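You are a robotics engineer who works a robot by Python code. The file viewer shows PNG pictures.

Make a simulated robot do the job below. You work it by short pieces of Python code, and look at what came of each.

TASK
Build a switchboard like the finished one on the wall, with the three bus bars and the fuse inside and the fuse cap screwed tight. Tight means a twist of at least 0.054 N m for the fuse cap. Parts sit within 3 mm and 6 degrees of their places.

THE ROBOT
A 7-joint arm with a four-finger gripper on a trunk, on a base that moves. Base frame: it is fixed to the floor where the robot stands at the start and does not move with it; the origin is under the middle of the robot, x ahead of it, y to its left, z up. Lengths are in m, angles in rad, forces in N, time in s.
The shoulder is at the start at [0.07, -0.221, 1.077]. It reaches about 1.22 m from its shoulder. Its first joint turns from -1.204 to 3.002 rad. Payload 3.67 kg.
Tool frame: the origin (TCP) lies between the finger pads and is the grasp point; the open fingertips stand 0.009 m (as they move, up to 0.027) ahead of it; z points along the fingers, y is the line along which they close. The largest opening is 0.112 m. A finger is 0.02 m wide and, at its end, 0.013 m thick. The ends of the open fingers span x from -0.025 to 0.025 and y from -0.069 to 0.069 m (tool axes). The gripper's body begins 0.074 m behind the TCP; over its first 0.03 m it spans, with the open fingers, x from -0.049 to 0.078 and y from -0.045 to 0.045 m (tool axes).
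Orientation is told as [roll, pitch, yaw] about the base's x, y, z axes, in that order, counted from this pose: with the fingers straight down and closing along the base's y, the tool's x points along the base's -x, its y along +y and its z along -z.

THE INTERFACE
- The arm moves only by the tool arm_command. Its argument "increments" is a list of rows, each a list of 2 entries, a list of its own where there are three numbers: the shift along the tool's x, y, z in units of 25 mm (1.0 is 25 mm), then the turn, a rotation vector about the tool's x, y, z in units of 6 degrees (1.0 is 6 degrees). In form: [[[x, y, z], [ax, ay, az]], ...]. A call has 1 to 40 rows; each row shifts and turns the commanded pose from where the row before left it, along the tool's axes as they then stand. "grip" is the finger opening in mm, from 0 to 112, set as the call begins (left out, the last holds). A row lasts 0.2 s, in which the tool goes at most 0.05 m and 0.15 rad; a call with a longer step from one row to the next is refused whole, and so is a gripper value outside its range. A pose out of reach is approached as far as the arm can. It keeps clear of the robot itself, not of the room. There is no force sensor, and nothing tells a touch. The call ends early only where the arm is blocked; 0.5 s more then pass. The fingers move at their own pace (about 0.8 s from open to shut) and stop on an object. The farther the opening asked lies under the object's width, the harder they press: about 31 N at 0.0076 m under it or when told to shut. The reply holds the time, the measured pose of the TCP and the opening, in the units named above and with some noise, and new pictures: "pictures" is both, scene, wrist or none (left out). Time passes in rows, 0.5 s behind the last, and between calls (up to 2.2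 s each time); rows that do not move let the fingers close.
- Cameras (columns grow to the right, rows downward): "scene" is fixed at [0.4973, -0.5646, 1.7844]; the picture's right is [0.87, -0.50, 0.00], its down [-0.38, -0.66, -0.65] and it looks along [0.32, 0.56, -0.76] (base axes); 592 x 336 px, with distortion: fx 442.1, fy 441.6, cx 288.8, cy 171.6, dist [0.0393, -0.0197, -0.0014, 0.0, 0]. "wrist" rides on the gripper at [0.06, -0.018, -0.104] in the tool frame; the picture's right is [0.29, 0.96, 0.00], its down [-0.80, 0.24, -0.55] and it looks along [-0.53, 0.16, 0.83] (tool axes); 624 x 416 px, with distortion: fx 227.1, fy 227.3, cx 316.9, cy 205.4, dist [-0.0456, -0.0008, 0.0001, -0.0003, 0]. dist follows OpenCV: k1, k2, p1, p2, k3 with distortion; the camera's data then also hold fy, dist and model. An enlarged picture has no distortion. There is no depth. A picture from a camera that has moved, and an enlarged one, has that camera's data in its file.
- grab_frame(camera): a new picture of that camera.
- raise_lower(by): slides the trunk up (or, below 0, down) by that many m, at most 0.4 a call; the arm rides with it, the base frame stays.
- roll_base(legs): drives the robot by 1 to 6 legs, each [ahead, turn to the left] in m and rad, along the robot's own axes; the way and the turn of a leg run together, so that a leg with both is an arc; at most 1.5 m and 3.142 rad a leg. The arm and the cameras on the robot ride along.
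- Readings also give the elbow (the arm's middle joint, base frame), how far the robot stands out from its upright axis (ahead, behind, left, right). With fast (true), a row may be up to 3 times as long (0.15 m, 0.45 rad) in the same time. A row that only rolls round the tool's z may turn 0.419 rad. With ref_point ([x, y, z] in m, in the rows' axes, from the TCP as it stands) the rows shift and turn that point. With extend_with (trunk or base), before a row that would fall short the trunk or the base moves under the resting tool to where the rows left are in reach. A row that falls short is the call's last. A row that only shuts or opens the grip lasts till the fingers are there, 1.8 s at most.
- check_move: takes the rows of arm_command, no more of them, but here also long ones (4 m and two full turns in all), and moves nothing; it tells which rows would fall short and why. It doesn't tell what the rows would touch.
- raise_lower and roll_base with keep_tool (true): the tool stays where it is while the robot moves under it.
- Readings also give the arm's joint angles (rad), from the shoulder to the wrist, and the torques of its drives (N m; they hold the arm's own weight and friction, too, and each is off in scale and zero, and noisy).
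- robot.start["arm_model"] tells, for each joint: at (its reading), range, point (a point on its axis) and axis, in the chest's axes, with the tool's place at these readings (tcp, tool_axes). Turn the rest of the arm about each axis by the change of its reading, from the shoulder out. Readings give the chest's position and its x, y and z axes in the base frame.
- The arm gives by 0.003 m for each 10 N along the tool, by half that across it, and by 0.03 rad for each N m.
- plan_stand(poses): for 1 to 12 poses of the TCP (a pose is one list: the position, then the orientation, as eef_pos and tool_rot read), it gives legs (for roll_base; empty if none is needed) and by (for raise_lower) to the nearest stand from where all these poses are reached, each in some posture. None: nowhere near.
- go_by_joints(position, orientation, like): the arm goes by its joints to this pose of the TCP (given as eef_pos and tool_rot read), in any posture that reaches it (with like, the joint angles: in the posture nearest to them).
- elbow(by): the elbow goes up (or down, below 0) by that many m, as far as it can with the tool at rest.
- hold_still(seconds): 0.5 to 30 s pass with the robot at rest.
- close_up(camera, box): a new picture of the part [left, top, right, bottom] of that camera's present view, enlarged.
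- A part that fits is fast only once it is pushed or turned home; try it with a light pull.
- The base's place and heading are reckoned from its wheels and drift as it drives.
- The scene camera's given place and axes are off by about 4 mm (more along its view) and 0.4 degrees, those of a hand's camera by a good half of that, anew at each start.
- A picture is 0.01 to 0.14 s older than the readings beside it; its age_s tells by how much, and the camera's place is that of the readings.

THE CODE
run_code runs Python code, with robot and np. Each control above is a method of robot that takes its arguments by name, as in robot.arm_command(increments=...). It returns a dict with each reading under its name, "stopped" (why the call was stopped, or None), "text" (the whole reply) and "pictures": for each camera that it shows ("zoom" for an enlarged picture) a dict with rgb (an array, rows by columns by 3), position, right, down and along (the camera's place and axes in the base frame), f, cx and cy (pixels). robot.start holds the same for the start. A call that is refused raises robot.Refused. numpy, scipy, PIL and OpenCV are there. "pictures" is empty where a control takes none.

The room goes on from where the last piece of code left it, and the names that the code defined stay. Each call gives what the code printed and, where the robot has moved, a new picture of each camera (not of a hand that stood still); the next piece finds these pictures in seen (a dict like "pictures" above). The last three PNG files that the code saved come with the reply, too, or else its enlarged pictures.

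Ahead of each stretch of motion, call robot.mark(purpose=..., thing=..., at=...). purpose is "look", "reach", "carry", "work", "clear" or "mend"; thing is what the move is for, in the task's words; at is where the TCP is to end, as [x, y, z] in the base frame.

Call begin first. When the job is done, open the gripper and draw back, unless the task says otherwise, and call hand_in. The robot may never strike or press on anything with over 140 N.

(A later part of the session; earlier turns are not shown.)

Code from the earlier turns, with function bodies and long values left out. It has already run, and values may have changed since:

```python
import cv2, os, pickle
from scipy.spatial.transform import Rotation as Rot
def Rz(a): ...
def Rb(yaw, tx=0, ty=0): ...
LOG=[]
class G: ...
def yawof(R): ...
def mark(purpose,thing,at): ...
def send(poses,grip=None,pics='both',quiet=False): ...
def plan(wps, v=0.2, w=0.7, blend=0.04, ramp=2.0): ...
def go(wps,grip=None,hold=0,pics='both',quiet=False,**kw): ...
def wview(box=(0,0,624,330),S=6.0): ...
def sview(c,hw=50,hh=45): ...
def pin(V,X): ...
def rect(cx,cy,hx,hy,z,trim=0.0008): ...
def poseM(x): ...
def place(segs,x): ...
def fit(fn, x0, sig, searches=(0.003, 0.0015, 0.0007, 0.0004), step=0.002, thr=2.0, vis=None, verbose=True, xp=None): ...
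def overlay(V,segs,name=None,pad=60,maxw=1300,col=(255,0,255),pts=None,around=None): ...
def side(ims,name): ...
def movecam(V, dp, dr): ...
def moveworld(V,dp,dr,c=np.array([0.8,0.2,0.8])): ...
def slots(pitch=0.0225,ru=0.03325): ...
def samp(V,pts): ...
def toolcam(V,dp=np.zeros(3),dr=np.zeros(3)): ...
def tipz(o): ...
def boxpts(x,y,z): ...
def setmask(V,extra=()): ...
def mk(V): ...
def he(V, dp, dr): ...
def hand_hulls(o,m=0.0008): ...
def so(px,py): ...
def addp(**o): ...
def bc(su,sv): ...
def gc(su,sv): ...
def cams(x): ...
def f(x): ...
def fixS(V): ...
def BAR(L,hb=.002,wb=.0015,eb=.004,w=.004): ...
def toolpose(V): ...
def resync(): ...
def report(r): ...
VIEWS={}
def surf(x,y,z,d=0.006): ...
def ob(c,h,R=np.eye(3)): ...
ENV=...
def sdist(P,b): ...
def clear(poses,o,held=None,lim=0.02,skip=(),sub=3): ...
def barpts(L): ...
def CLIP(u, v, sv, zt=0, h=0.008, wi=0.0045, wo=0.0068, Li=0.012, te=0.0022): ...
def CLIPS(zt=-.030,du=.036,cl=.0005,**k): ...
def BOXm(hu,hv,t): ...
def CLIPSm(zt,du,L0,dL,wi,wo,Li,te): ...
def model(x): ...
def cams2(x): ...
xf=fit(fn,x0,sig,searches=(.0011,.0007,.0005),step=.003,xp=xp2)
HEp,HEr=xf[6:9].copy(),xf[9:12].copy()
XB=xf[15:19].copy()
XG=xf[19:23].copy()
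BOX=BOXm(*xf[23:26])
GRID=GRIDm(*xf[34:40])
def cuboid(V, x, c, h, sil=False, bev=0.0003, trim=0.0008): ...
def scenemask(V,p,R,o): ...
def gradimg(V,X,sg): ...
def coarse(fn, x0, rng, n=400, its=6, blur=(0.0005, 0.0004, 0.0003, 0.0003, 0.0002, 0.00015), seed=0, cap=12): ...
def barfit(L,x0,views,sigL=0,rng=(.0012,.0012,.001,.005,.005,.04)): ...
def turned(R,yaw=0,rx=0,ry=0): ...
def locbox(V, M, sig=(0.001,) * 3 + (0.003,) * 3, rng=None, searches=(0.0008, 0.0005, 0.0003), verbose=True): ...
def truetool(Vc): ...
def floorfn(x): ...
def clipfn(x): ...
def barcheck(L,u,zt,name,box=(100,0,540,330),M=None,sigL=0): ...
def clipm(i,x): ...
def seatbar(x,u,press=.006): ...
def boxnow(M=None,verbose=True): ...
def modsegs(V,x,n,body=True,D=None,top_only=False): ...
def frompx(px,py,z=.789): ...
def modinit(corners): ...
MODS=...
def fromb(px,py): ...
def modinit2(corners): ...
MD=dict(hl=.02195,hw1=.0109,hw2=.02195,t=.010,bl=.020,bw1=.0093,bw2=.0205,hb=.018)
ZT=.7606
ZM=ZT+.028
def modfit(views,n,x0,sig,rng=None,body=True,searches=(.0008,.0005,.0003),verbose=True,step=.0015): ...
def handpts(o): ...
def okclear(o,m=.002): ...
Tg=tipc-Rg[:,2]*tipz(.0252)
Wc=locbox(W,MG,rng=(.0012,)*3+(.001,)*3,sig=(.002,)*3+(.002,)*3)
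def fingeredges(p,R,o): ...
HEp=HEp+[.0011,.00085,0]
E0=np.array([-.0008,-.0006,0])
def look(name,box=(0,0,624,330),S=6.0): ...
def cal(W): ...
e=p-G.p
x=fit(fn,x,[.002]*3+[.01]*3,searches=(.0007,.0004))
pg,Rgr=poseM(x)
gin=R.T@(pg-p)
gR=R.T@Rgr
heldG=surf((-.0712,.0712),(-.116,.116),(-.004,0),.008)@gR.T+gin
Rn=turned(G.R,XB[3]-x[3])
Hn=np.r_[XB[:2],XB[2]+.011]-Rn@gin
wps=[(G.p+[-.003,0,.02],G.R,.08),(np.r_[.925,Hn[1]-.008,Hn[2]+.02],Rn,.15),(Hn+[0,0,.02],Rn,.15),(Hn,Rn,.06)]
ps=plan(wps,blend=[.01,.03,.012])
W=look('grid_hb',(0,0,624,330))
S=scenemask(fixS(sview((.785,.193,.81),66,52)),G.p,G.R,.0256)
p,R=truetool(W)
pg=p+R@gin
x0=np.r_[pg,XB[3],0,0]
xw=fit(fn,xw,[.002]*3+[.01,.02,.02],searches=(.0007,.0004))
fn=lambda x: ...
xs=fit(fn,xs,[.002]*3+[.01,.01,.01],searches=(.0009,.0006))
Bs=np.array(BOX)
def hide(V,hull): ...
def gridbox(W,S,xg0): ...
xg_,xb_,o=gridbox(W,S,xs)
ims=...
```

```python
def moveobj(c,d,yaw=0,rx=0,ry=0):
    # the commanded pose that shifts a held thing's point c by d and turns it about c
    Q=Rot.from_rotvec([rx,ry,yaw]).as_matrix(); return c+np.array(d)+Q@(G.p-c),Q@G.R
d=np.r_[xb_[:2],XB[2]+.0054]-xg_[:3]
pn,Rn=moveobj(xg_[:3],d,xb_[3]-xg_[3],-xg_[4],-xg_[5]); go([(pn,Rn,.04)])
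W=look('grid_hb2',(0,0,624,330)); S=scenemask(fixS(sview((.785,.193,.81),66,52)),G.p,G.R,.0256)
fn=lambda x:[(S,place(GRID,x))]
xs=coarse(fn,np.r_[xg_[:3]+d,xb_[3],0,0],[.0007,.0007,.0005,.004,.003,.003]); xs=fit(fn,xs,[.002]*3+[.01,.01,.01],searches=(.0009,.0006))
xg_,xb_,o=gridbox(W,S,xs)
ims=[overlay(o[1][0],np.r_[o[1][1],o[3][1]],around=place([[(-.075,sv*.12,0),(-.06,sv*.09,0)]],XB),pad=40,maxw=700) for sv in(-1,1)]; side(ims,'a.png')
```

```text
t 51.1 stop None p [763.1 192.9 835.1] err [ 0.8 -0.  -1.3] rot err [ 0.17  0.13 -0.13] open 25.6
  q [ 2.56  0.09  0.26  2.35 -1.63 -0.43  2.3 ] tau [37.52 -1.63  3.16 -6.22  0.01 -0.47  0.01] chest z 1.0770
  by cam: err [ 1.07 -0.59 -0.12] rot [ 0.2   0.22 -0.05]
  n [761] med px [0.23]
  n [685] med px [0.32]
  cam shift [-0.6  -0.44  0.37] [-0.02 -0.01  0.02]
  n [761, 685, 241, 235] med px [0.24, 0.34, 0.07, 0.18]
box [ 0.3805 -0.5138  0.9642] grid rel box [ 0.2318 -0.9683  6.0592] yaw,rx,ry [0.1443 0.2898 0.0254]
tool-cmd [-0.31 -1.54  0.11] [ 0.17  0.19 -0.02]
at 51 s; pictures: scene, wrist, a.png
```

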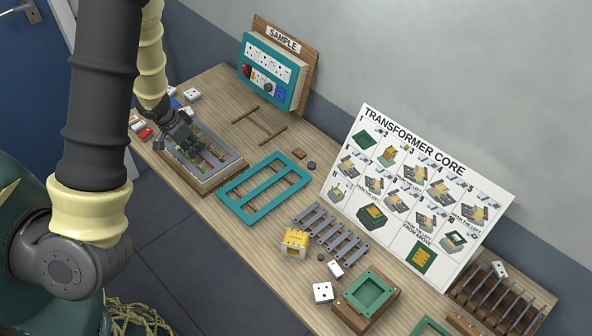

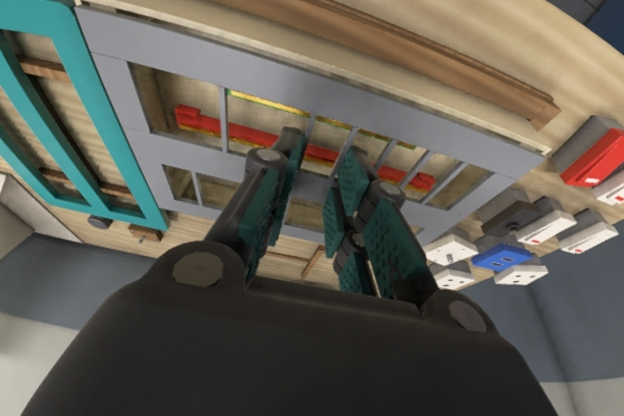

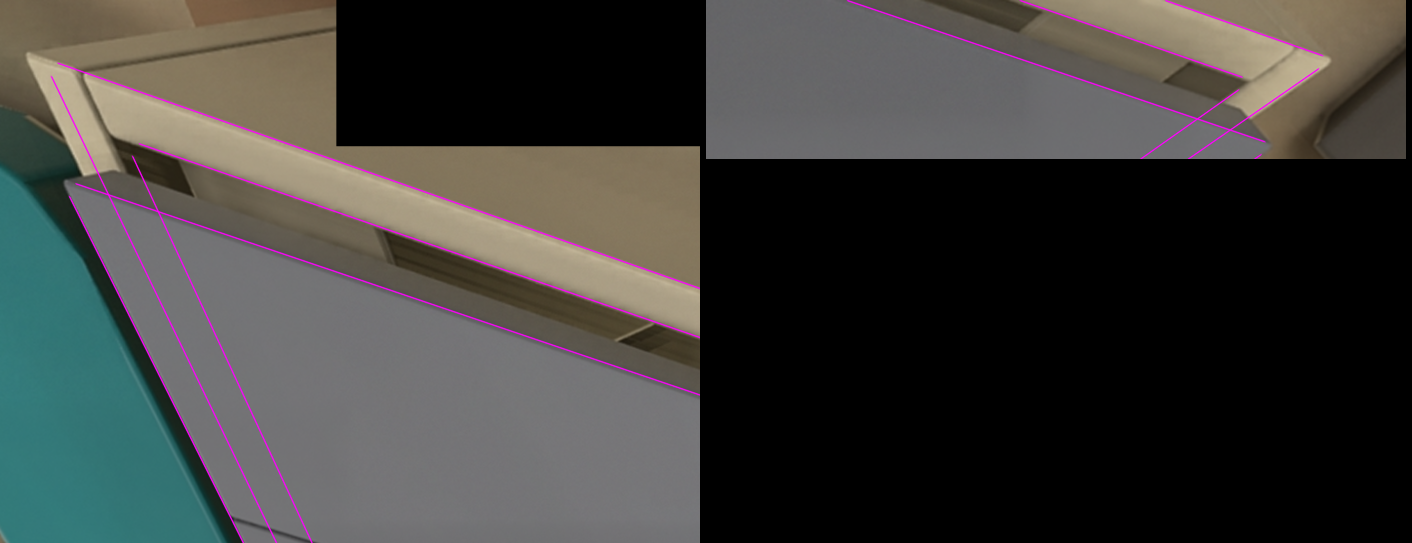

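```python
def gridbox(W,S,xg0):
    hull=place(boxpts((-.072,.072),(-.117,.117),(.0005,-.0045))[None],xg0)[0]; Sh=hide(S,hull)
    V0=locbox(W,place(GRID,xg0),rng=(.001,)*3+(.001,)*3,sig=(.002,)*3+(.002,)*3); Wh=hide(V0,hull)
    hu,hv,t=xf[23:26]; ends=[[(-hu+a,sv*(hv-b),0),(-hu+a+.006,sv*(hv-b),0)] for sv in(1,-1) for a,b in((.0005,0),(.003,t))]*12
    def fn(x):
        g=place(GRID,x[:6]); xb=XB+[x[6],x[7],0,x[8]]; Vw=moveworld(V0,x[9:12],x[12:15],xg0[:3])
        return [(S,g),(Vw,g),(Sh,place(BOX,xb)),(dict(Vw,mask=Wh['mask']),place(list(Bs[[0,4]])+ends,xb))]
    x=fit(fn,np.r_[xg0,.0004,-.00045,np.zeros(7)],[.002]*3+[.01]*3+[.0005,.0005,.003]+[.001]*3+[.002]*3,searches=(.0012,.0008,.0006,.0004))
    xb=XB+[x[6],x[7],0,x[8]]; print('box',x[6:9]*1000,'grid rel box',poseM(xb)[1].T@(x[:3]-xb[:3])*1000,'yaw,rx,ry',np.degrees([x[3]-xb[3],x[4],x[5]]))
    p,R=truetool(fn(x)[1][0]); print('tool-cmd',np.round((p-G.p)*1000,2),np.round(np.degrees(Rot.from_matrix(R@G.R.T).as_rotvec()),2))
    return x[:6],xb,fn(x)
xg_,xb_,o=gridbox(W,S,xg_+[.0003,.0008,-.0008,0,0,0])
ims=[overlay(o[1][0],np.r_[o[1][1],place(BOX,xb_)],around=place([[(-.075,sv*.12,0),(-.06,sv*.09,0)]],XB),pad=40,maxw=700) for sv in(-1,1)]; side(ims,'a.png')
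```

```text
n [685] med px [0.32]
  cam shift [-0.26  0.45 -0.57] [-0.03 -0.04  0.03]
  n [761, 686, 248, 270] med px [0.26, 0.33, 0.08, 0.13]
box [ 0.3938 -0.5125  0.8413] grid rel box [ 0.4411 -0.4932  5.4931] yaw,rx,ry [0.149  0.3018 0.0175]
tool-cmd [-0.09 -1.06 -0.46] [ 0.19  0.18 -0.02]
at 51 s; pictures: a.png
```

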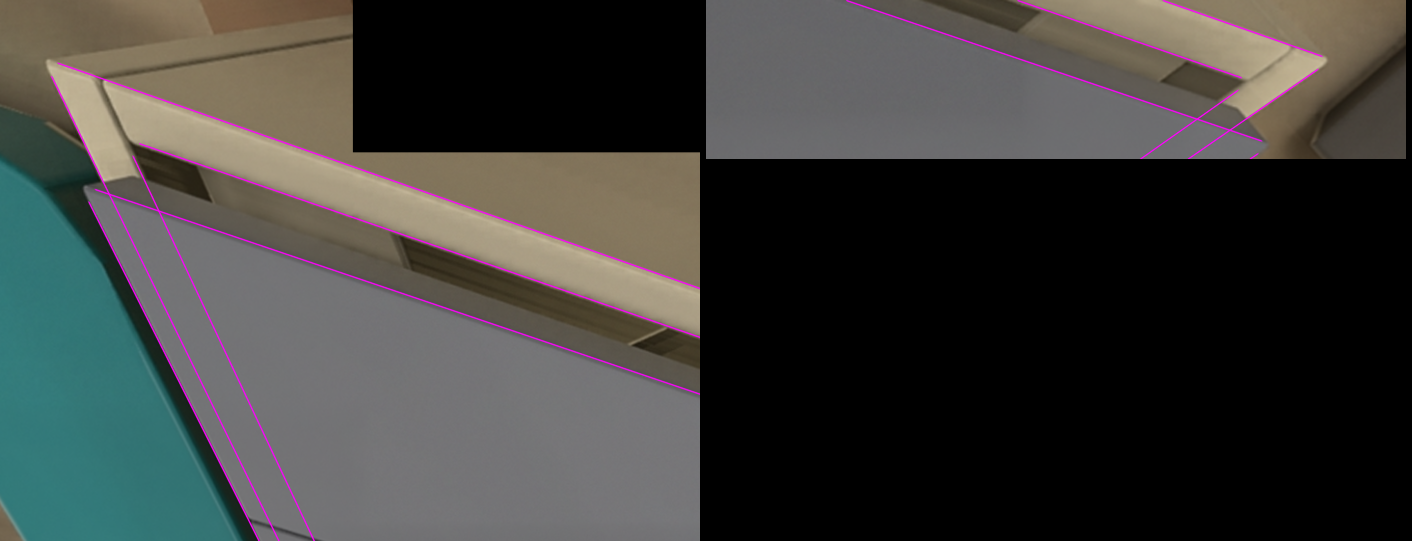

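```python
d=np.r_[xb_[:2]-xg_[:2],-.0003]
pn,Rn=moveobj(xg_[:3],d,(xb_[3]-xg_[3])*.8,-xg_[4]*.6,0)
mark('work','module grid',pn+[0,0,-.0052])
send([(pn,Rn),(pn,Rn)]+[(pn+[0,0,-z],Rn) for z in(.0015,.004,.007,.010,.011)])
W=look('grid_in',(0,0,624,330)); S=scenemask(fixS(sview((.785,.193,.81),66,52)),G.p,G.R,.0256)
fn=lambda x:[(S,place(GRID,x))]
xs=coarse(fn,np.r_[xb_,0,0],[.0007,.0007,.001,.004,.006,.01]); xs=fit(fn,xs,[.002]*3+[.01,.01,.01],searches=(.0009,.0006)); print((xs-np.r_[xb_,0,0])*1000)
overlay(W,np.zeros((1,2,3)),'a.png',around=place(BOX,XB),maxw=1500); overlay(S,np.zeros((1,2,3)),'b.png',around=place(BOX,XB),maxw=1300,pad=20)
```

```text
t 52.6 stop None p [763.1 193.4 830.9] err [ 1.3 -0.2  5.8] rot err [0.19 0.02 0.04] open 25.6
  q [ 2.55  0.08  0.26  2.34 -1.65 -0.43  2.32] tau [26.61 -1.97  2.47 -1.84  0.26  0.93  0.02] chest z 1.0778
  by cam: err [ 0.52 -0.15  4.67] rot [ 0.06 -0.02 -0.03]
  n [772] med px [0.38]
[-1.8711 -3.4344  4.3981 -1.7644 -1.4857 -6.3595]
at 53 s; pictures: scene, wrist, a.png, b.png
```

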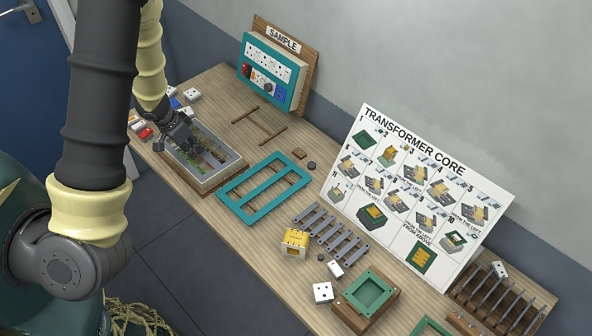

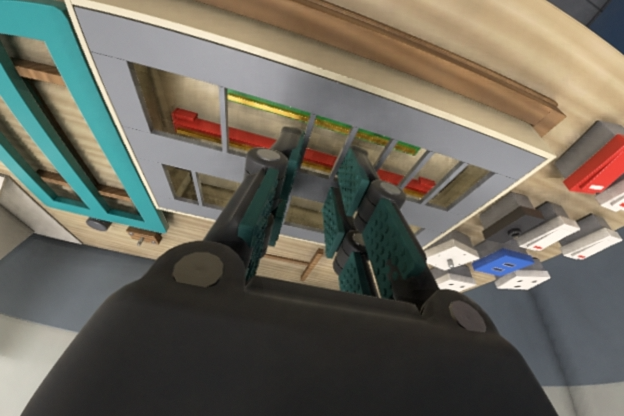

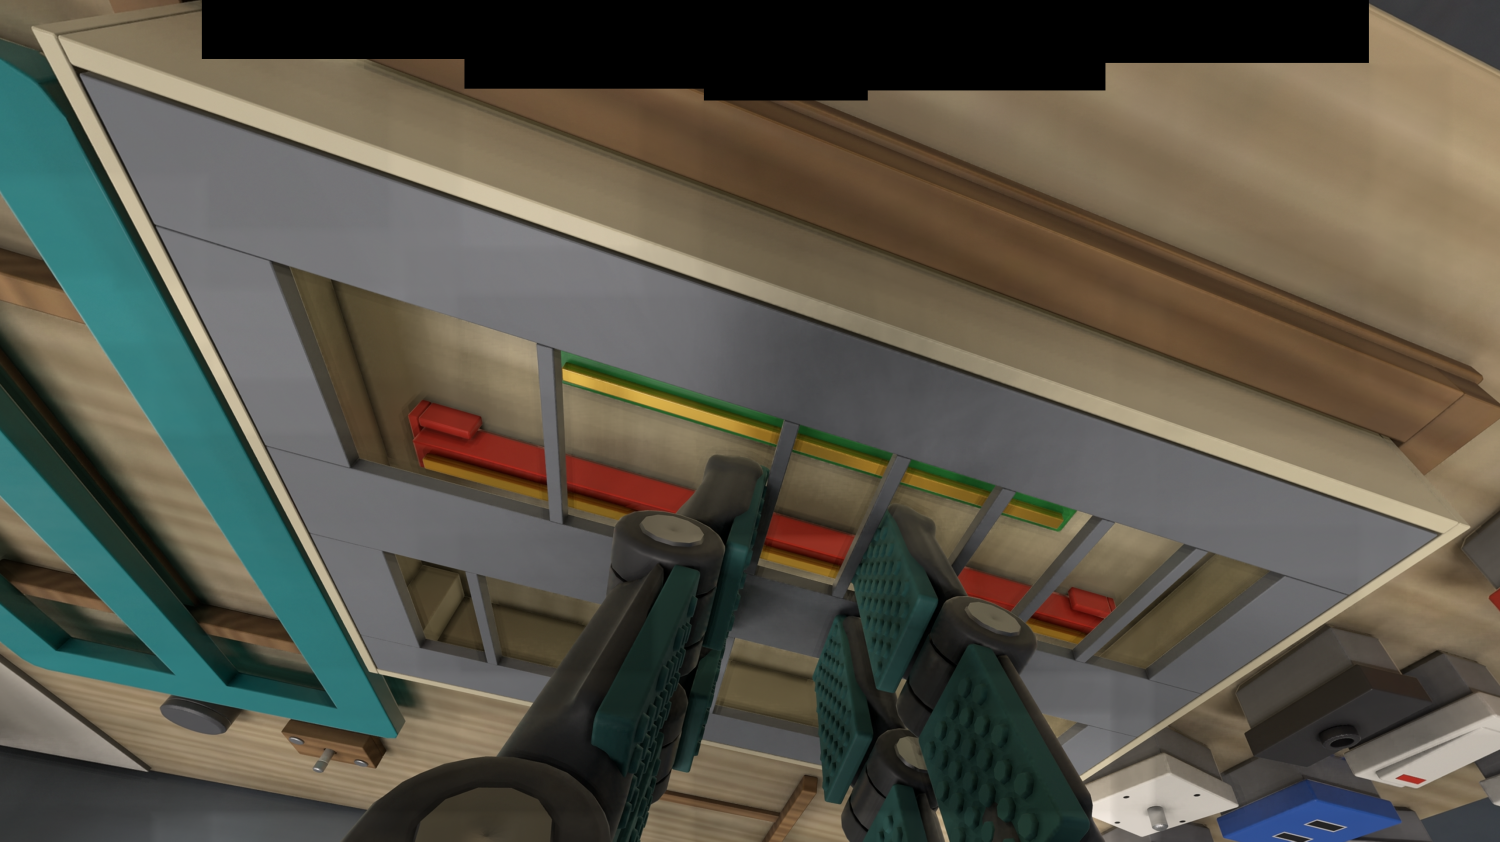

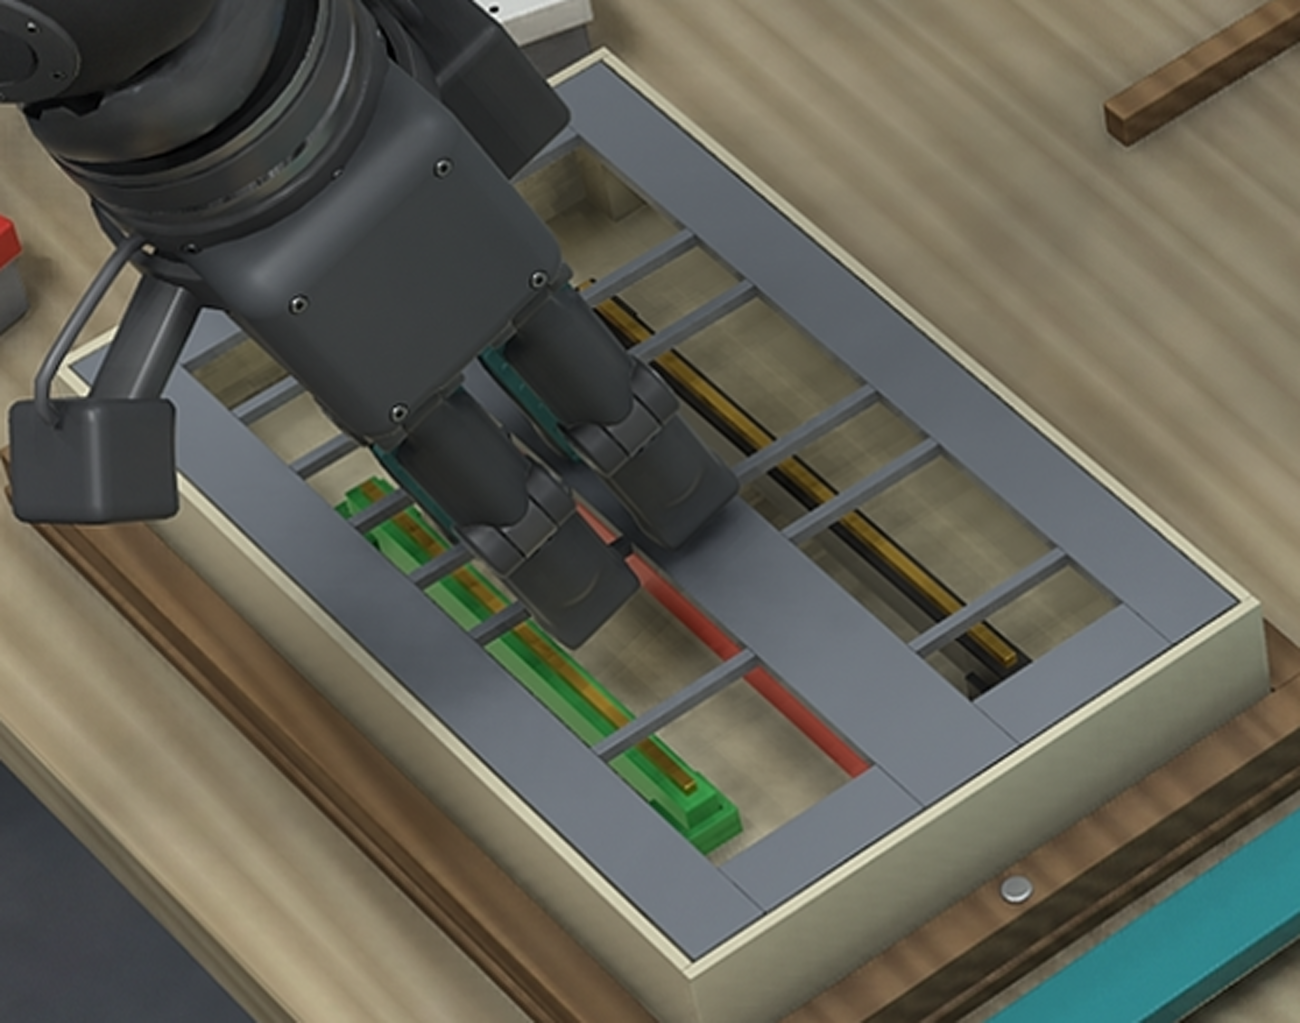

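```python
go([(G.p+[0,0,.0055+.0018],G.R,0.04)])
W1_=look('grid_pull',(0,0,624,330))
def sameview(n1,n2,M):
    out=[]
    for n in(n1,n2):
        V=locbox(cal(VIEWS[n]),M,rng=(.001,)*3+(.001,)*3,sig=(.002,)*3+(.002,)*3,verbose=False); p,R=truetool(V); out.append(p); print(n,np.round(p*1000,2),np.round(yawof(R),2),'cmd',np.round(V['cmd'][0]*1000,2))
sameview('grid_in','grid_pull',place(BOX,xb_))
e=place([[(-.075,-.12,0),(-.05,-.08,0)]],XB); e2=place([[(.075,-.12,0),(.05,-.08,0)]],XB)
side([overlay(V,np.zeros((1,2,3)),around=a,pad=30,maxw=450) for a in(e,e2) for V in(W,W1_)],'a.png')
```

```text
t 53.5 stop None p [763.2 193.2 831.1] err [ 1.4 -0.3 -1.3] rot err [-0.03  0.08  0.08] open 25.6
  q [ 2.55  0.08  0.26  2.34 -1.64 -0.43  2.32] tau [40.1  -0.21  3.24 -7.92 -0.29 -0.54  0.  ] chest z 1.0766
  by cam: err [ 0.62 -0.19 -2.44] rot [ 0.02 -0.02 -0.01]
grid_in [761.56 192.34 830.75] [ -0.05 -19.16  -0.42] cmd [761.82 193.52 825.08]
grid_pull [761.55 192.36 830.76] [ -0.06 -19.19  -0.41] cmd [761.82 193.52 832.38]
at 54 s; pictures: scene, wrist, a.png
```

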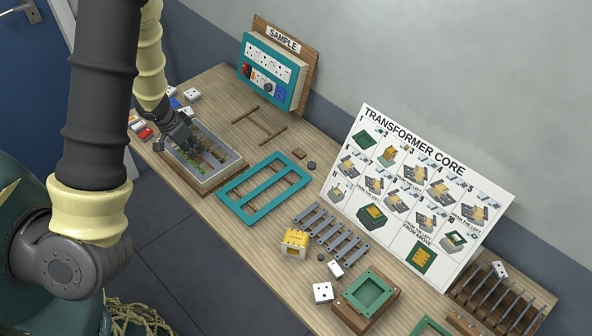

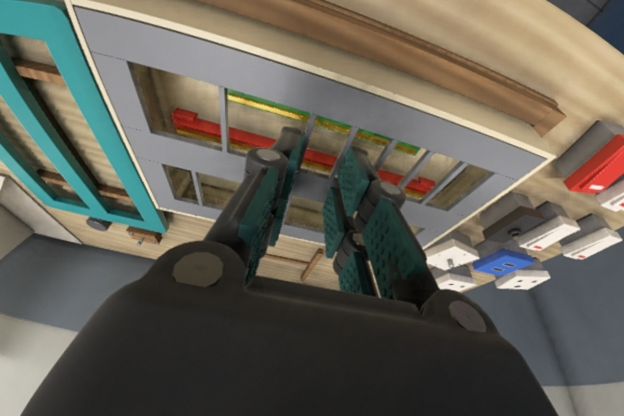

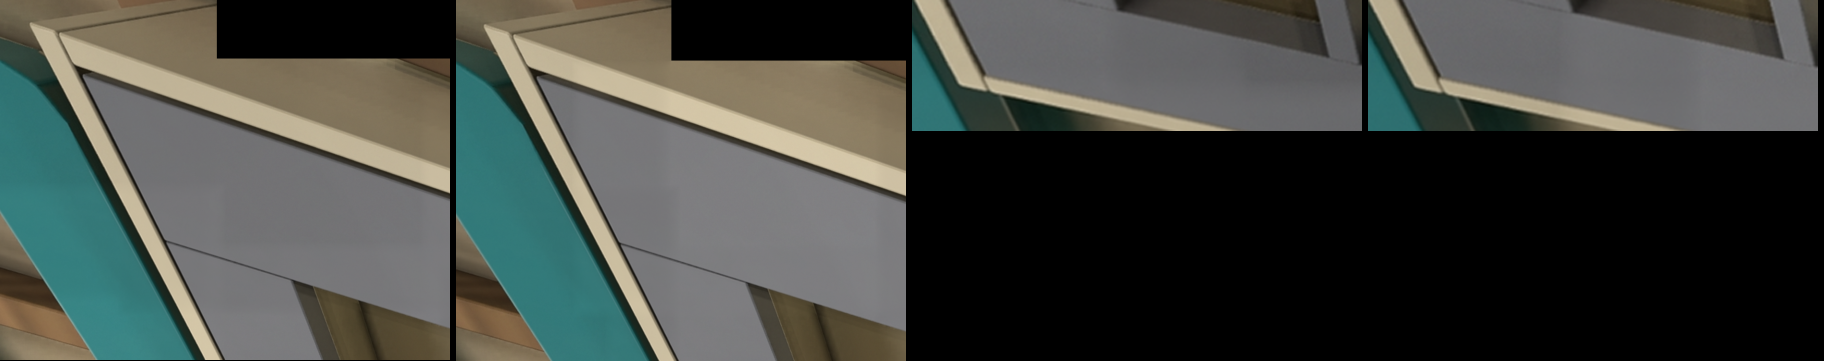

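```python
XB=xb_.copy(); SL=slots(xf[37],xf[36]); SEAT={}
for k,(du,dv) in dict(boxN=(-.0731,0),boxF=(.0731,0),boxL=(0,.1183),boxR=(0,-.1183)).items(): ENV.pop(k)
ENV['box']=ob((XB[0],XB[1],(ZT+XB[2])/2),(.075,.12,(XB[2]-ZT)/2),Rz(XB[3]))
ENV['dim']=ob(ENV['dim'][0],ENV['dim'][1],ENV['dim'][2]); ENV['shaft']=ob((*MODS['dim'][1][:2],ZM+.005),(.003,.003,.006))
ENV['cover']=ob((.848,-.034,.769),(.125,.08,.008))
OFF=np.zeros(3)
def grasp_pose(name,xoff,depth=.008,lean=0):
    k,x=MODS[name]; Rg=Rb(np.degrees(x[3])-90,0,lean)
    return x[:3]+[0,0,-depth]-Rg@[xoff,0,tipz(.044)],Rg
def reach(name,xoff,thing,zc=.862,grip=50,via=(),dry=False,w=.7,low=.035):
    T,Rg=grasp_pose(name,xoff)
    wps=[(np.r_[G.p[:2],max(zc,G.p[2]+.02)],G.R,.15)]+list(via)+[(np.r_[T[:2],zc],Rg),(T+[0,0,.012],Rg,.15),(T,Rg,.06)]
    ps=plan(wps,blend=[.02]+[.06]*len(via)+[low,0],w=w); o=clear(ps,grip/1000,lim=.01)
    if dry: return ps
    okclear({k:v for k,v in o.items() if v[1]>0},.0015)
    mark('reach',thing,T); send(ps,grip=grip,pics='none')
    r=send([(G.p,G.R)],grip=0); assert .041<r['opening']<.0455
def inhand(name,V,x0=None,verbose=True,rng=(.0012,.0012,.001,.01,.006,.006)):
    # the held module in the tool's frame, by the hand camera
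    k=MODS[name][0]; p,R=truetool(V)
    x,o=modfit([V],k,x0,[.002,.002,.002,.02,.015,.015],rng=rng,verbose=verbose)
    pm,Rm=poseM(x); G.hp,G.hR=R.T@(pm-p),R.T@Rm
    if verbose: print('in hand',np.round(G.hp*1000,2),np.round(np.degrees(Rot.from_matrix(Rb(-90)@G.hR).as_rotvec()),2))
    return x,o
mark('clear','module grid',G.p-G.R[:,2]*.02)
send([(G.p+[0,0,-.001],G.R)],grip=31,pics='none',quiet=True)
go([(G.p+[-.005,0,.022],G.R,.12)],pics='none',quiet=True)
T,Rg=grasp_pose('swA',-.0165)
wps=[(np.r_[.77,.28,.865],Rb(-30,0,-12)),(np.r_[T[:2],.86],Rg),(T+[0,0,.012],Rg,.15),(T,Rg,.06)]
ps=plan(wps,blend=[.06,.035,0]); okclear(clear(ps,.05,lim=.012),.0015)
mark('reach','switch',T); send(ps,grip=50,pics='none')
r=send([(G.p,G.R)],grip=0)
W=look('swA_g',(170,40,470,300))
x,o=inhand('swA',W,np.r_[MODS['swA'][1],0,0]); print((x[:4]-MODS['swA'][1])*1000)
overlay(*o[0],'a.png',maxw=1000,pad=150)
```

```text
clearance {'hand:swA': (3.0, 14)} of 16
t 58.9 stop None p [784.5 502.5 806.3] err [ 0.8  0.4 -0.9] rot err [ 0.23  0.17 -0.15] open 49.7
  q [ 2.25 -0.18  0.41  1.58 -0.33 -0.7   2.8 ] tau [ 52.21   9.4    3.61 -11.77   0.11   0.15  -0.02] chest z 1.0765
t 60.1 stop None p [787.1 502.7 805.8] err [ 3.3  0.6 -1.4] rot err [ 0.12  0.17 -0.15] open 44.4
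  q [ 2.25 -0.18  0.41  1.58 -0.33 -0.7   2.8 ] tau [ 51.47   7.72   3.86 -11.48   0.22   0.1   -0.08] chest z 1.0765
  by cam: err [ 3.45  0.79 -0.33] rot [ 0.15  0.11 -0.15]
  n [110] med px [0.14]
in hand [-16.61  -3.56  19.54] [-0.26 -0.3  -0.34]
[-1.0011  0.2122 -1.2696 -8.4961]
at 60 s; pictures: scene, wrist, a.png
```

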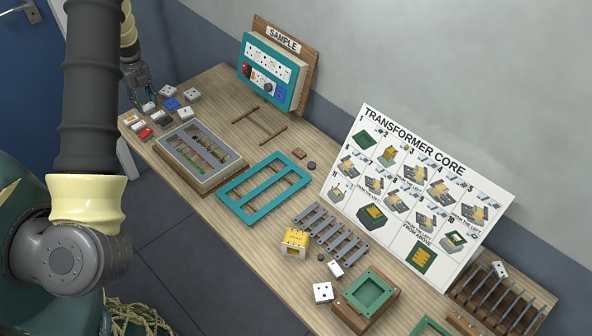

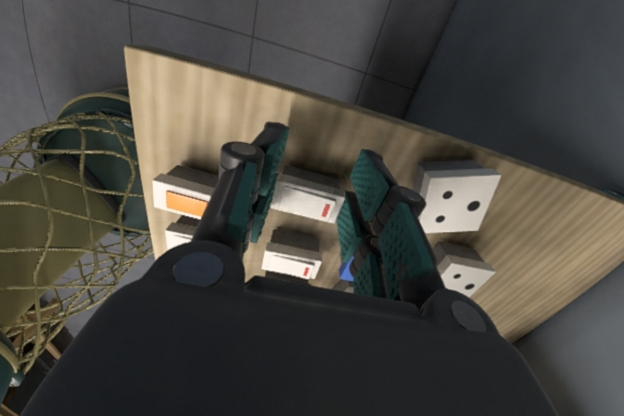

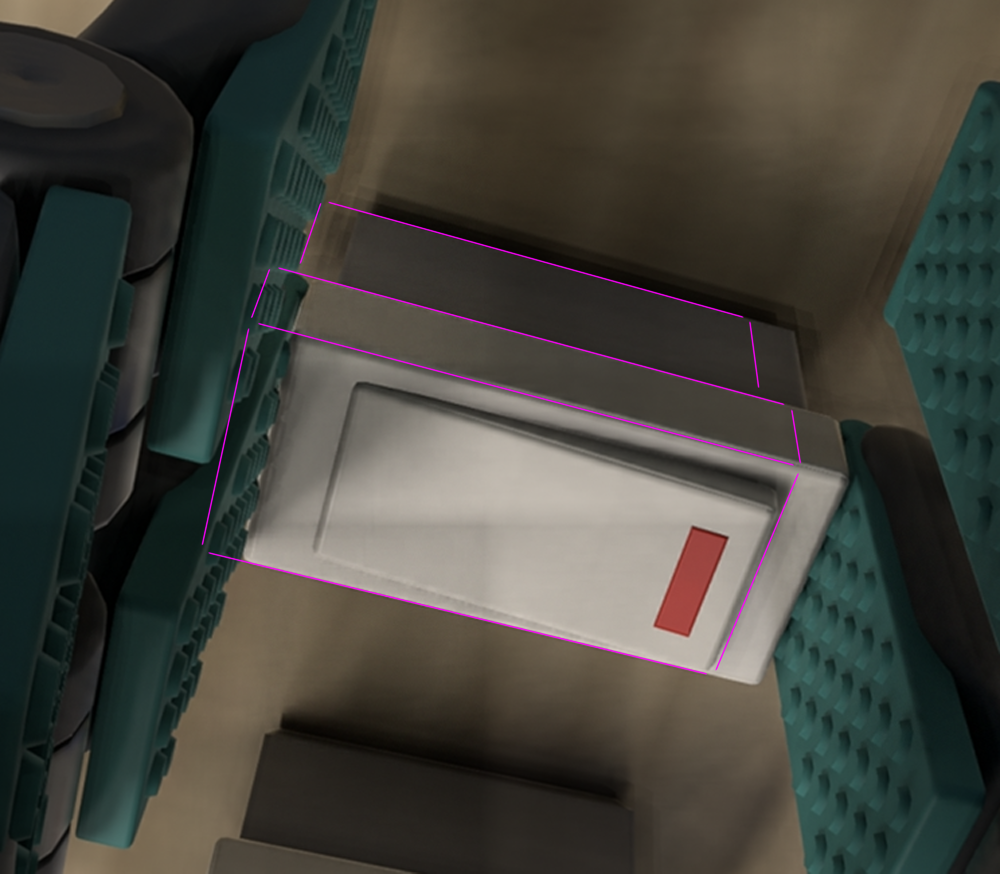

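```python
for L in LOG[-3:]: print(L[2]['text'].replace('\n',' | '))
S=fixS(sview((.785,.47,.80),40,35))
M=np.concatenate([place(modsegs(S,MODS[n][1],MODS[n][0]),MODS[n][1]) for n in('swA','swB','ind','usb','sockB')])
side([overlay(S,M,maxw=1000,pad=60),overlay(W,np.concatenate([place(modsegs(W,MODS[n][1],MODS[n][0]),MODS[n][1]) for n in('swA','swB')]),maxw=800,pad=60)],'a.png')
```

```text
clock: 55.3 | eef_pos: [0.6912, 0.3689, 0.8525] | tool_rot: [-0.001, -0.336, 0.232] | opening: 0.0307 | joint angles: [2.597, 0.086, 0.279, 2.353, -1.543, -0.44, 2.225] | joint torques: [36.04, 0.18, 2.81, -6.37, 0.04, -0.19, -0.02] | elbow: [0.6128, 0.1594, 1.5008] | joints allow a turn about the tool's z of: [1.047, -5.236] | trunk travel left (down, up): [-0.525, 0.315] | robot x, y, heading: [0.1701, 0.0711, 0.802] | stands out: [0.617, 0.28, 0.3, 0.331] | chest position: [0.1699, 0.0706, 1.0769] | chest axes: [[0.6945, 0.7194, -0.0003], [-0.7194, 0.6945, 0.0001], [0.0003, 0.0001, 1.0]]
clock: 58.9 | eef_pos: [0.6432, 0.674, 0.8063] | tool_rot: [-0.003, 0.004, -1.354] | opening: 0.0497 | joint angles: [2.253, -0.175, 0.412, 1.583, -0.328, -0.7, 2.805] | joint torques: [52.21, 9.4, 3.61, -11.77, 0.11, 0.15, -0.02] | elbow: [0.5916, 0.34, 1.3717] | joints allow a turn about the tool's z of: [0.349, -6.283] | trunk travel left (down, up): [-0.525, 0.315] | robot x, y, heading: [0.1701, 0.0711, 0.802] | stands out: [0.833, 0.28, 0.3, 0.3] | chest position: [0.1697, 0.0704, 1.0765] | chest axes: [[0.6945, 0.7195, 0.0], [-0.7195, 0.6945, 0.0001], [0.0001, 0.0, 1.0]]
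clock: 60.1 | eef_pos: [0.6456, 0.6748, 0.8058] | tool_rot: [-0.003, 0.002, -1.354] | opening: 0.0444 | joint angles: [2.251, -0.176, 0.41, 1.58, -0.326, -0.703, 2.805] | joint torques: [51.47, 7.72, 3.86, -11.48, 0.22, 0.1, -0.08] | elbow: [0.5947, 0.3401, 1.3733] | joints allow a turn about the tool's z of: [0.349, -6.283] | trunk travel left (down, up): [-0.525, 0.315] | robot x, y, heading: [0.1701, 0.0711, 0.802] | stands out: [0.834, 0.28, 0.3, 0.3] | chest position: [0.1701, 0.0704, 1.0765] | chest axes: [[0.6946, 0.7194, -0.0003], [-0.7194, 0.6946, 0.0005], [0.0005, -0.0001, 1.0]]
at 60 s; pictures: a.png
```

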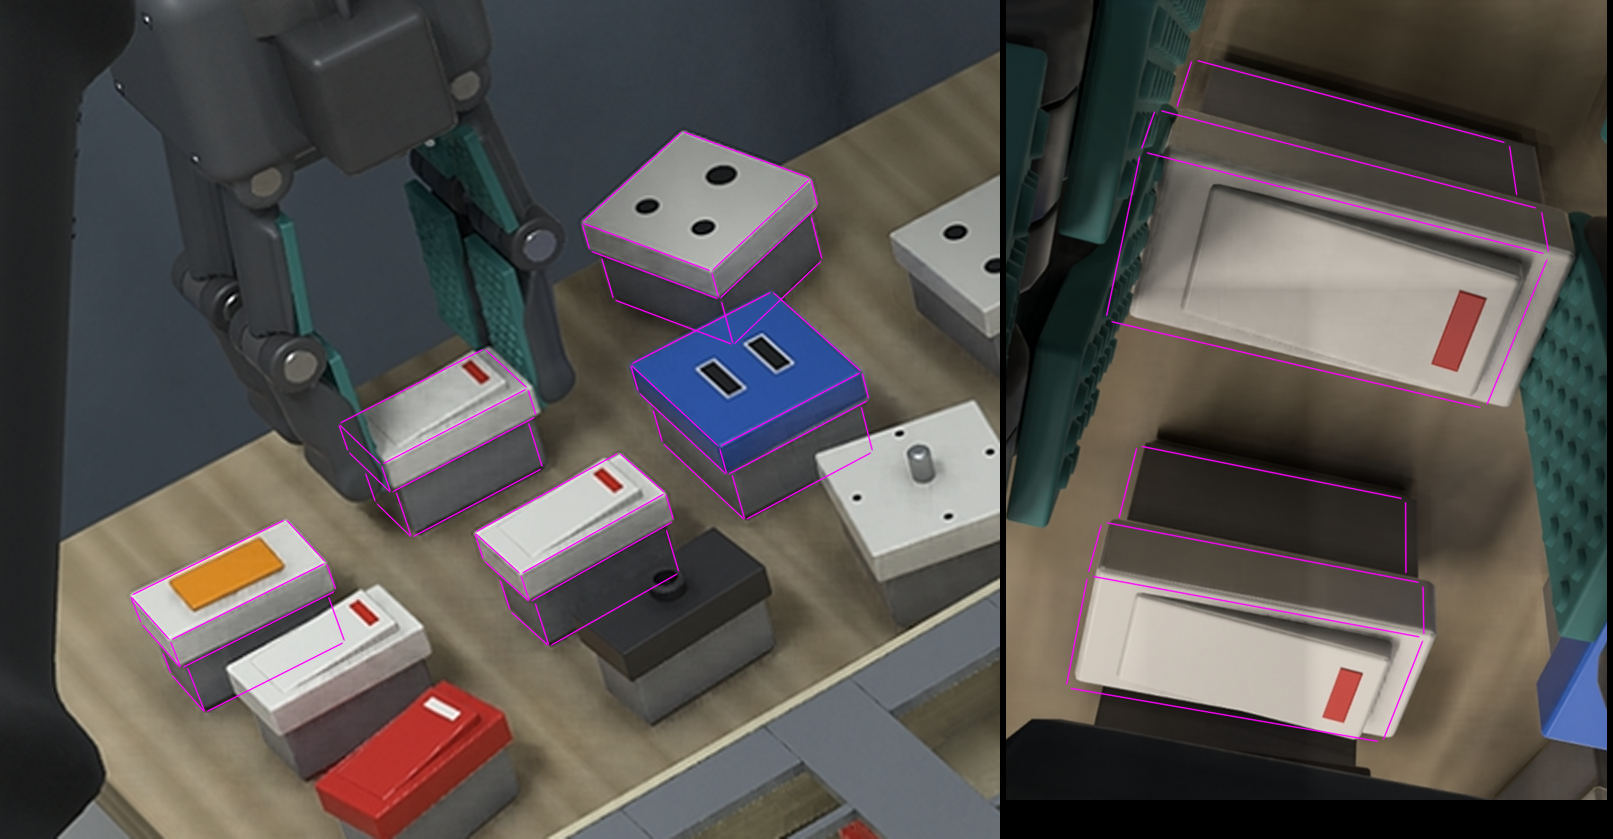

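```python
def inhand(name,V,xoff=None,verbose=True,rng=(.0012,.0007,.001,.008,.005,.005),lean=0):
    k=MODS[name][0]; p,R=truetool(V)
    if xoff is not None: G.hp=np.array([xoff,0,tipz(.044)-.008]); G.hR=Rb(-90,0,lean).T
    x0=mat2x(p+R@G.hp,R@G.hR)
    x,o=modfit([V],k,x0,[.002,.001,.002,.02,.015,.015],rng=rng,verbose=verbose)
    pm,Rm=poseM(x); G.hp,G.hR=R.T@(pm-p),R.T@Rm
    if verbose: print('in hand',np.round(G.hp*1000,2),np.round(np.degrees(Rot.from_matrix(Rb(-90)@G.hR).as_rotvec()),2))
    return x,o
def mat2x(p,R):
    yaw=np.arctan2(R[1,0]-R[0,1],R[0,0]+R[1,1]); rv=Rot.from_matrix(Rz(-yaw)@R).as_rotvec(); return np.r_[p,yaw,rv[:2]]
x,o=inhand('swA',W,-.0165)
def slotpos(i): return place([[(SL[i][0],SL[i][1],.010)]],XB)[0,0]
def heldpts(name): 
    k=MODS[name][0]; hw=MD['hw%d'%k]; return np.r_[surf((-.022,.022),(-hw,hw),(-.01,0),.004),surf((-.02,.02),(-hw+.0016,hw-.0016),(-.028,-.01),.004)]@G.hR.T+G.hp
def carry(name,i,thing,dv=0.0,gap=.003,zc=.872,via=(),w=.7,skip=()):
    # to a hover with the body's foot `gap` above the grid
    ENV.pop(name,None); Rn=Rz(XB[3])@G.hR.T; H=slotpos(i)+[0,dv,.018+gap]-Rn@G.hp-OFF
    wps=[(np.r_[G.p[:2],zc],G.R,.15)]+list(via)+[(np.r_[H[:2],zc+.006],Rn),(H+[0,0,.012],Rn,.1),(H,Rn,.05)]
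    ps=plan(wps,blend=[.035]+[.06]*len(via)+[.012,0],w=w); o=clear(ps,.044,heldpts(name),lim=.01,skip=skip)
    okclear({k:v for k,v in o.items() if v[1]>0},.001)
    mark('carry',thing,H); send(ps)
im=overlay(*o[0],maxw=800,pad=100)
carry('swA',5,'switch')
W=look('swA_h',(60,0,560,310)); S=fixS(sview((.785,.193,.81),66,52))
x,o=inhand('swA',W)
overlay(W,np.r_[o[0][1],place(GRID,XB)],'a.png',maxw=1500); side([im,overlay(S,np.r_[place(modsegs(S,x,1),x),place(GRID,XB)],around=o[0][1],pad=80,maxw=800)],'b.png')
```

```text
n [125] med px [0.12]
in hand [-16.59   0.74  19.48] [-0.3  -0.41 -0.25]
clearance {'held:table': (2.7, 0), 'held:box': (3.0, 15)} of 16
t 63.6 stop None p [816.  118.6 853.2] err [ 0.6 -0.4 -1.7] rot err [ 0.1  -0.12 -0.26] open 44.4
  q [ 2.61  0.19  0.02  2.21 -0.42 -0.43  2.44] tau [37.   -8.29  2.71 -8.48  0.19 -0.05 -0.06] chest z 1.0778
  by cam: err [ 0.4   0.72 -1.46] rot [ 0.17  0.03 -0.27]
  n [117] med px [0.08]
in hand [-16.49   0.76  19.29] [-0.41 -0.34 -0.28]
at 64 s; pictures: scene, wrist, a.png, b.png
```

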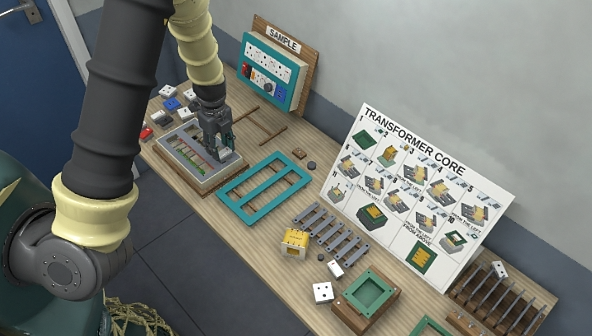

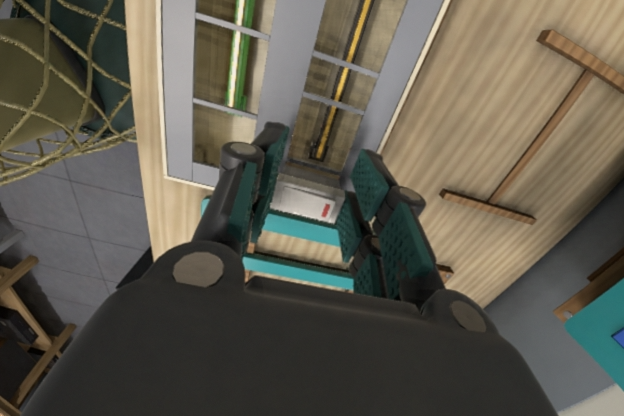

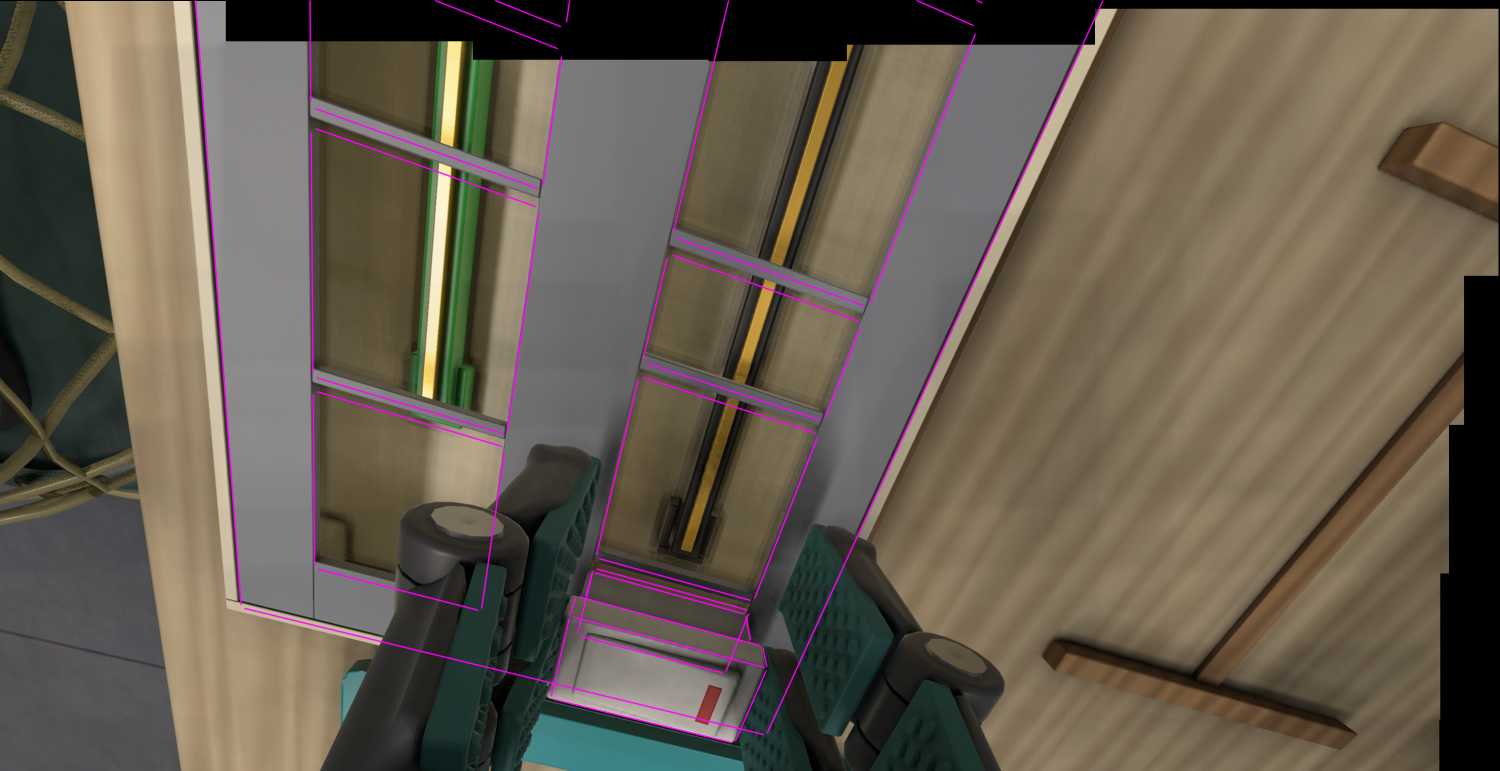

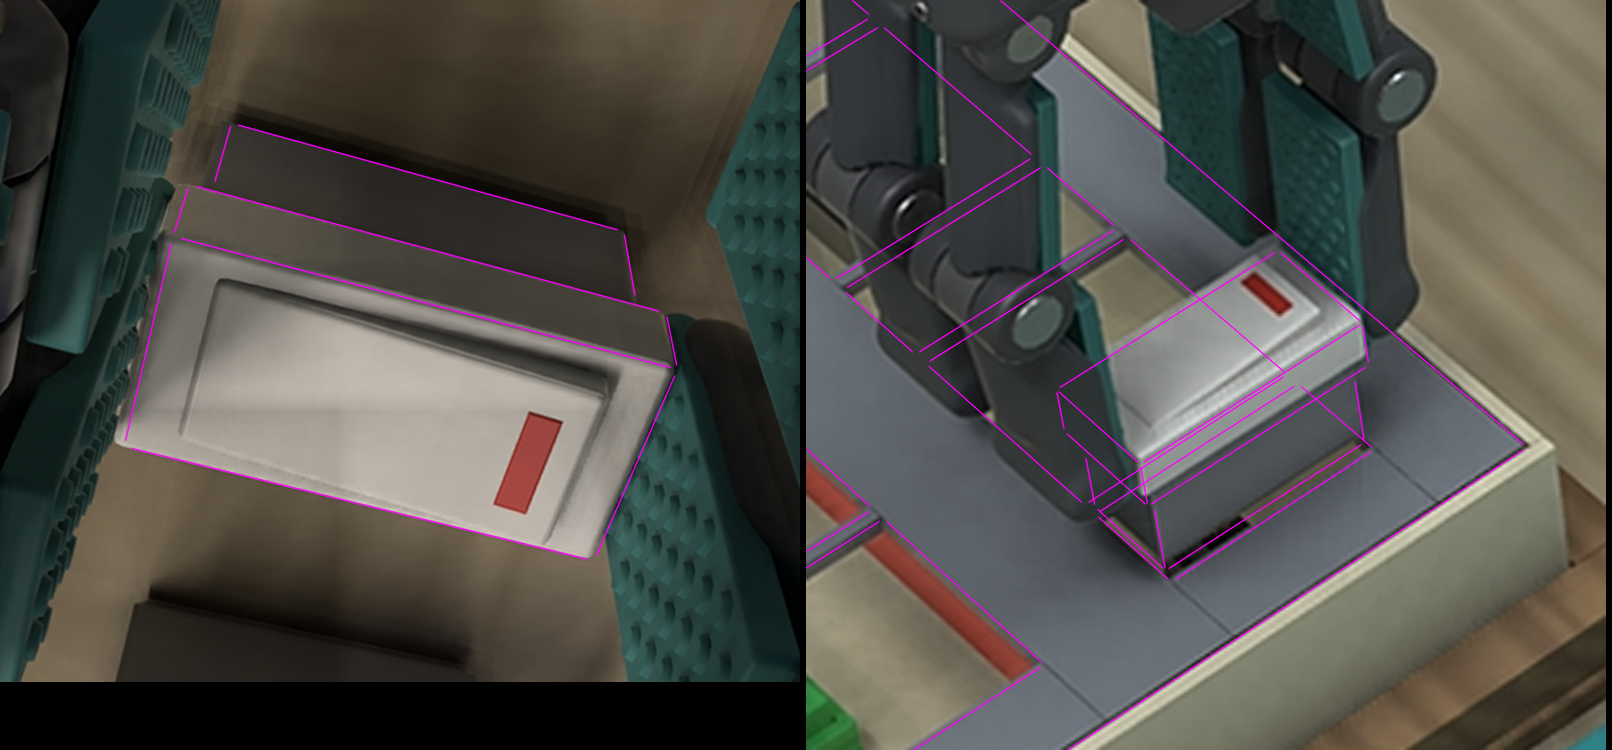

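```python
def modhull(x,k,full=True,m=.0007,up=.003):
    hw=MD['hw%d'%k]; P=boxpts((-.022-m,.022+m),(-hw-m,hw+m),(m,-.01))
    P=np.r_[P,boxpts((-.018,.018),(-.008,.008),(up,))]
    if full: P=np.r_[P,boxpts((-.02-m,.02+m),(-hw+.0016-m,hw-.0016+m),(-.028-m,))]
    return place(P[None],x)[0]
def hides(V,hulls):
    m=V['mask'].copy()
    for h in hulls:
        uv,d=pin(V,h)
        if d.min()>.01: cv2.fillConvexPoly(m,cv2.convexHull(np.clip(uv,-2e4,2e4).astype(np.int32)),1)
    return dict(V,mask=m)
def seatx(i): return np.r_[slotpos(i),XB[3]] if SEAT[i][1] is None else np.r_[place([[SEAT[i][1][:3]]],XB)[0,0],XB[3]+SEAT[i][1][3]]
def board(V,held):
    # the board's edges, each group with what hides it
    hs=[modhull(seatx(i),SL[i][2],False) for i in SEAT]
    out=[(hides(V,held+hs)['mask'],np.r_[place(GRID[4:],XB),place(BOX[:4],XB)])]
    s=[]
    for i in SEAT:
        if SEAT[i][1] is None: continue
        x=seatx(i); e=np.array(modsegs(V,x,SL[i][2],False,top_only=True)); s+=list(place(e,x))
    if s: out.append((hides(V,held)['mask'],np.array(s)))
    return out
def locboard(V,held,scene=False,verbose=True):
    B=board(V,held); c0=XB[:3]
    def fn(x):
        Vm=moveworld(V,x[:3],x[3:6],c0 if scene else V['position']+V['along']*.1); return [(dict(Vm,mask=m),M) for m,M in B]
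    x=np.zeros(6)
    if scene: x=fit(fn,x,[.001,.001,0,0,0,.003],searches=(.001,.0007,.0005),step=.003,verbose=False)
    else:
        cc_=V['position']+V['along']*.1
        x=coarse(lambda x:[(dict(V,mask=m),(M-cc_-x[:3])@Rot.from_rotvec(x[3:6]).as_matrix()+cc_) for m,M in B],x,[.001]*3+[.0015]*3)
        x=fit(fn,x,[.002]*3+[.002]*3,searches=(.0007,.0004,.0003),xp=np.zeros(6),verbose=False)
    if verbose: print('scene' if scene else 'hand','cam shift',np.round(x[:3]*1000,2),np.round(np.degrees(x[3:]),2),'n',[len(r) for r in fit.rs],'med',[round(float(np.median(np.abs(r))),2) for r in fit.rs if len(r)])
    return dict(fn(x)[0][0],mask=V['mask']),B
def measure(name,i,tag,W=None,S=None,dims=False,body=True,show=True):
    k=MODS[name][0]
    if W is None: W=look(tag,(110,0,520,300)); S=fixS(sview(slotpos(i)*.5+XB[:3]*.5,50,42))
    p,R=truetool(W); x0=mat2x(p+R@G.hp,R@G.hR)
    Wc,B=locboard(W,[modhull(x0,k,body,.001)]); p,R=truetool(Wc); x0=mat2x(p+R@G.hp,R@G.hR)
    scenemask(S,p,R,G.r['opening']); Sc,_=locboard(S,[modhull(x0,k,body,.001)],True)
    hs=[modhull(seatx(j),SL[j][2],False,.0003) for j in SEAT if j!=i and not body]
    Sm=dict(Sc); t=tipz(G.r['opening']); o=G.r['opening']; Sm['mask']=np.zeros_like(Sc['mask'])
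    near=-np.sign(R[:,1]@(p-Sc['position']))
    Sm=hides(Sm,[boxpts((-.026,.026),(near*(o/2-.001),near*(o/2+.015)),(t+.001,-.06))@R.T+p,boxpts((-.051,.05),(-.047,.047),(-.072,-.14))@R.T+p])
    Wm=dict(Wc,mask=None); Vs=[Wm,Sm]
    if body: Sm['mask']=hides(Sm,[modhull(seatx(j),SL[j][2],False,.0005) for j in SEAT if SL[j][1]<SL[i][1]])['mask']
    E=[np.array(modsegs(V,x0,k,body) if body else modsegs(V,x0,k,False,top_only=True)) for V in Vs]
    def fn(x):
        o=[]
        for V,s0 in zip(Vs,E):
            b=s0[...,2].min(1)<-.012; s=s0.copy(); s[~b]*=1+x[6:9]/[MD['hl'],MD['hw%d'%k],MD['t']]; s[b]*=1+x[9:12]/[MD['bl'],MD['bw%d'%k],.028]; o.append((V,place(s,x[:6])))
        return o
    xp=np.r_[x0,np.zeros(6)]
    x=coarse(fn,xp,[.0005,.0005,.0007,.005,.004,.004]+[0]*6)
    x=fit(fn,x,[.001,.001,.001,.01,.006,.006]+[.0003*dims]*6,searches=(.0005,.00035,.00025),step=.001,xp=xp)
    if dims: print('dims',x[6:]*1000)
    o=fn(x); x=x[:6]; pm,Rm=poseM(x); G.hp,G.hR=R.T@(pm-p),R.T@Rm; Rx=poseM(XB)[1]
    foot=pm+Rm@[0,0,-.028]; G.x=x; G.foot=foot; G.tool=(p,R); G.Wc=Wc
    print('tool-cmd',np.round((p-G.p)*1000,2),np.round(np.degrees(Rot.from_matrix(R@G.R.T).as_rotvec()),2),'in hand',np.round(G.hp*1000,2))
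    print('top-slot',np.round(Rx.T@(pm-slotpos(i))*1000,2),'foot',np.round(Rx.T@(foot-slotpos(i))*1000+[0,0,10],2),'yaw,rx,ry',np.round(np.degrees([x[3]-XB[3],x[4],x[5]]),2))
    if show:
        a=np.r_[o[0][1],place(rect(SL[i][0],SL[i][1],.024,.013*k,0),XB)]
        side([overlay(Wc,np.r_[o[0][1],B[0][1]],around=a,pad=70,maxw=750),overlay(Sc,np.r_[o[1][1]],around=a,pad=25,maxw=600)],'a.png')
    return x
G.hp=np.array([-.0162,0,.0183])
x=measure('swA',5,'swA_h',dims=True)
```

```text
hand cam shift [ 0.38 -1.28  0.68] [-0.06 -0.06  0.06] n [455] med [0.49]
scene cam shift [ 0.15 -0.86  0.  ] [0.   0.   0.01] n [538] med [0.11]
  n [234, 217] med px [0.15, 0.62]
dims [-0.0833 -0.0745 -0.0336  0.193  -0.1316 -0.0681]
tool-cmd [ 0.   -1.18 -0.76] [ 0.11 -0.02 -0.22] in hand [-15.95   0.23  18.37]
top-slot [-0.54 -0.51 21.32] foot [-0.51 -0.51  3.32] yaw,rx,ry [-0.22  0.01 -0.06]
at 64 s; pictures: a.png
```

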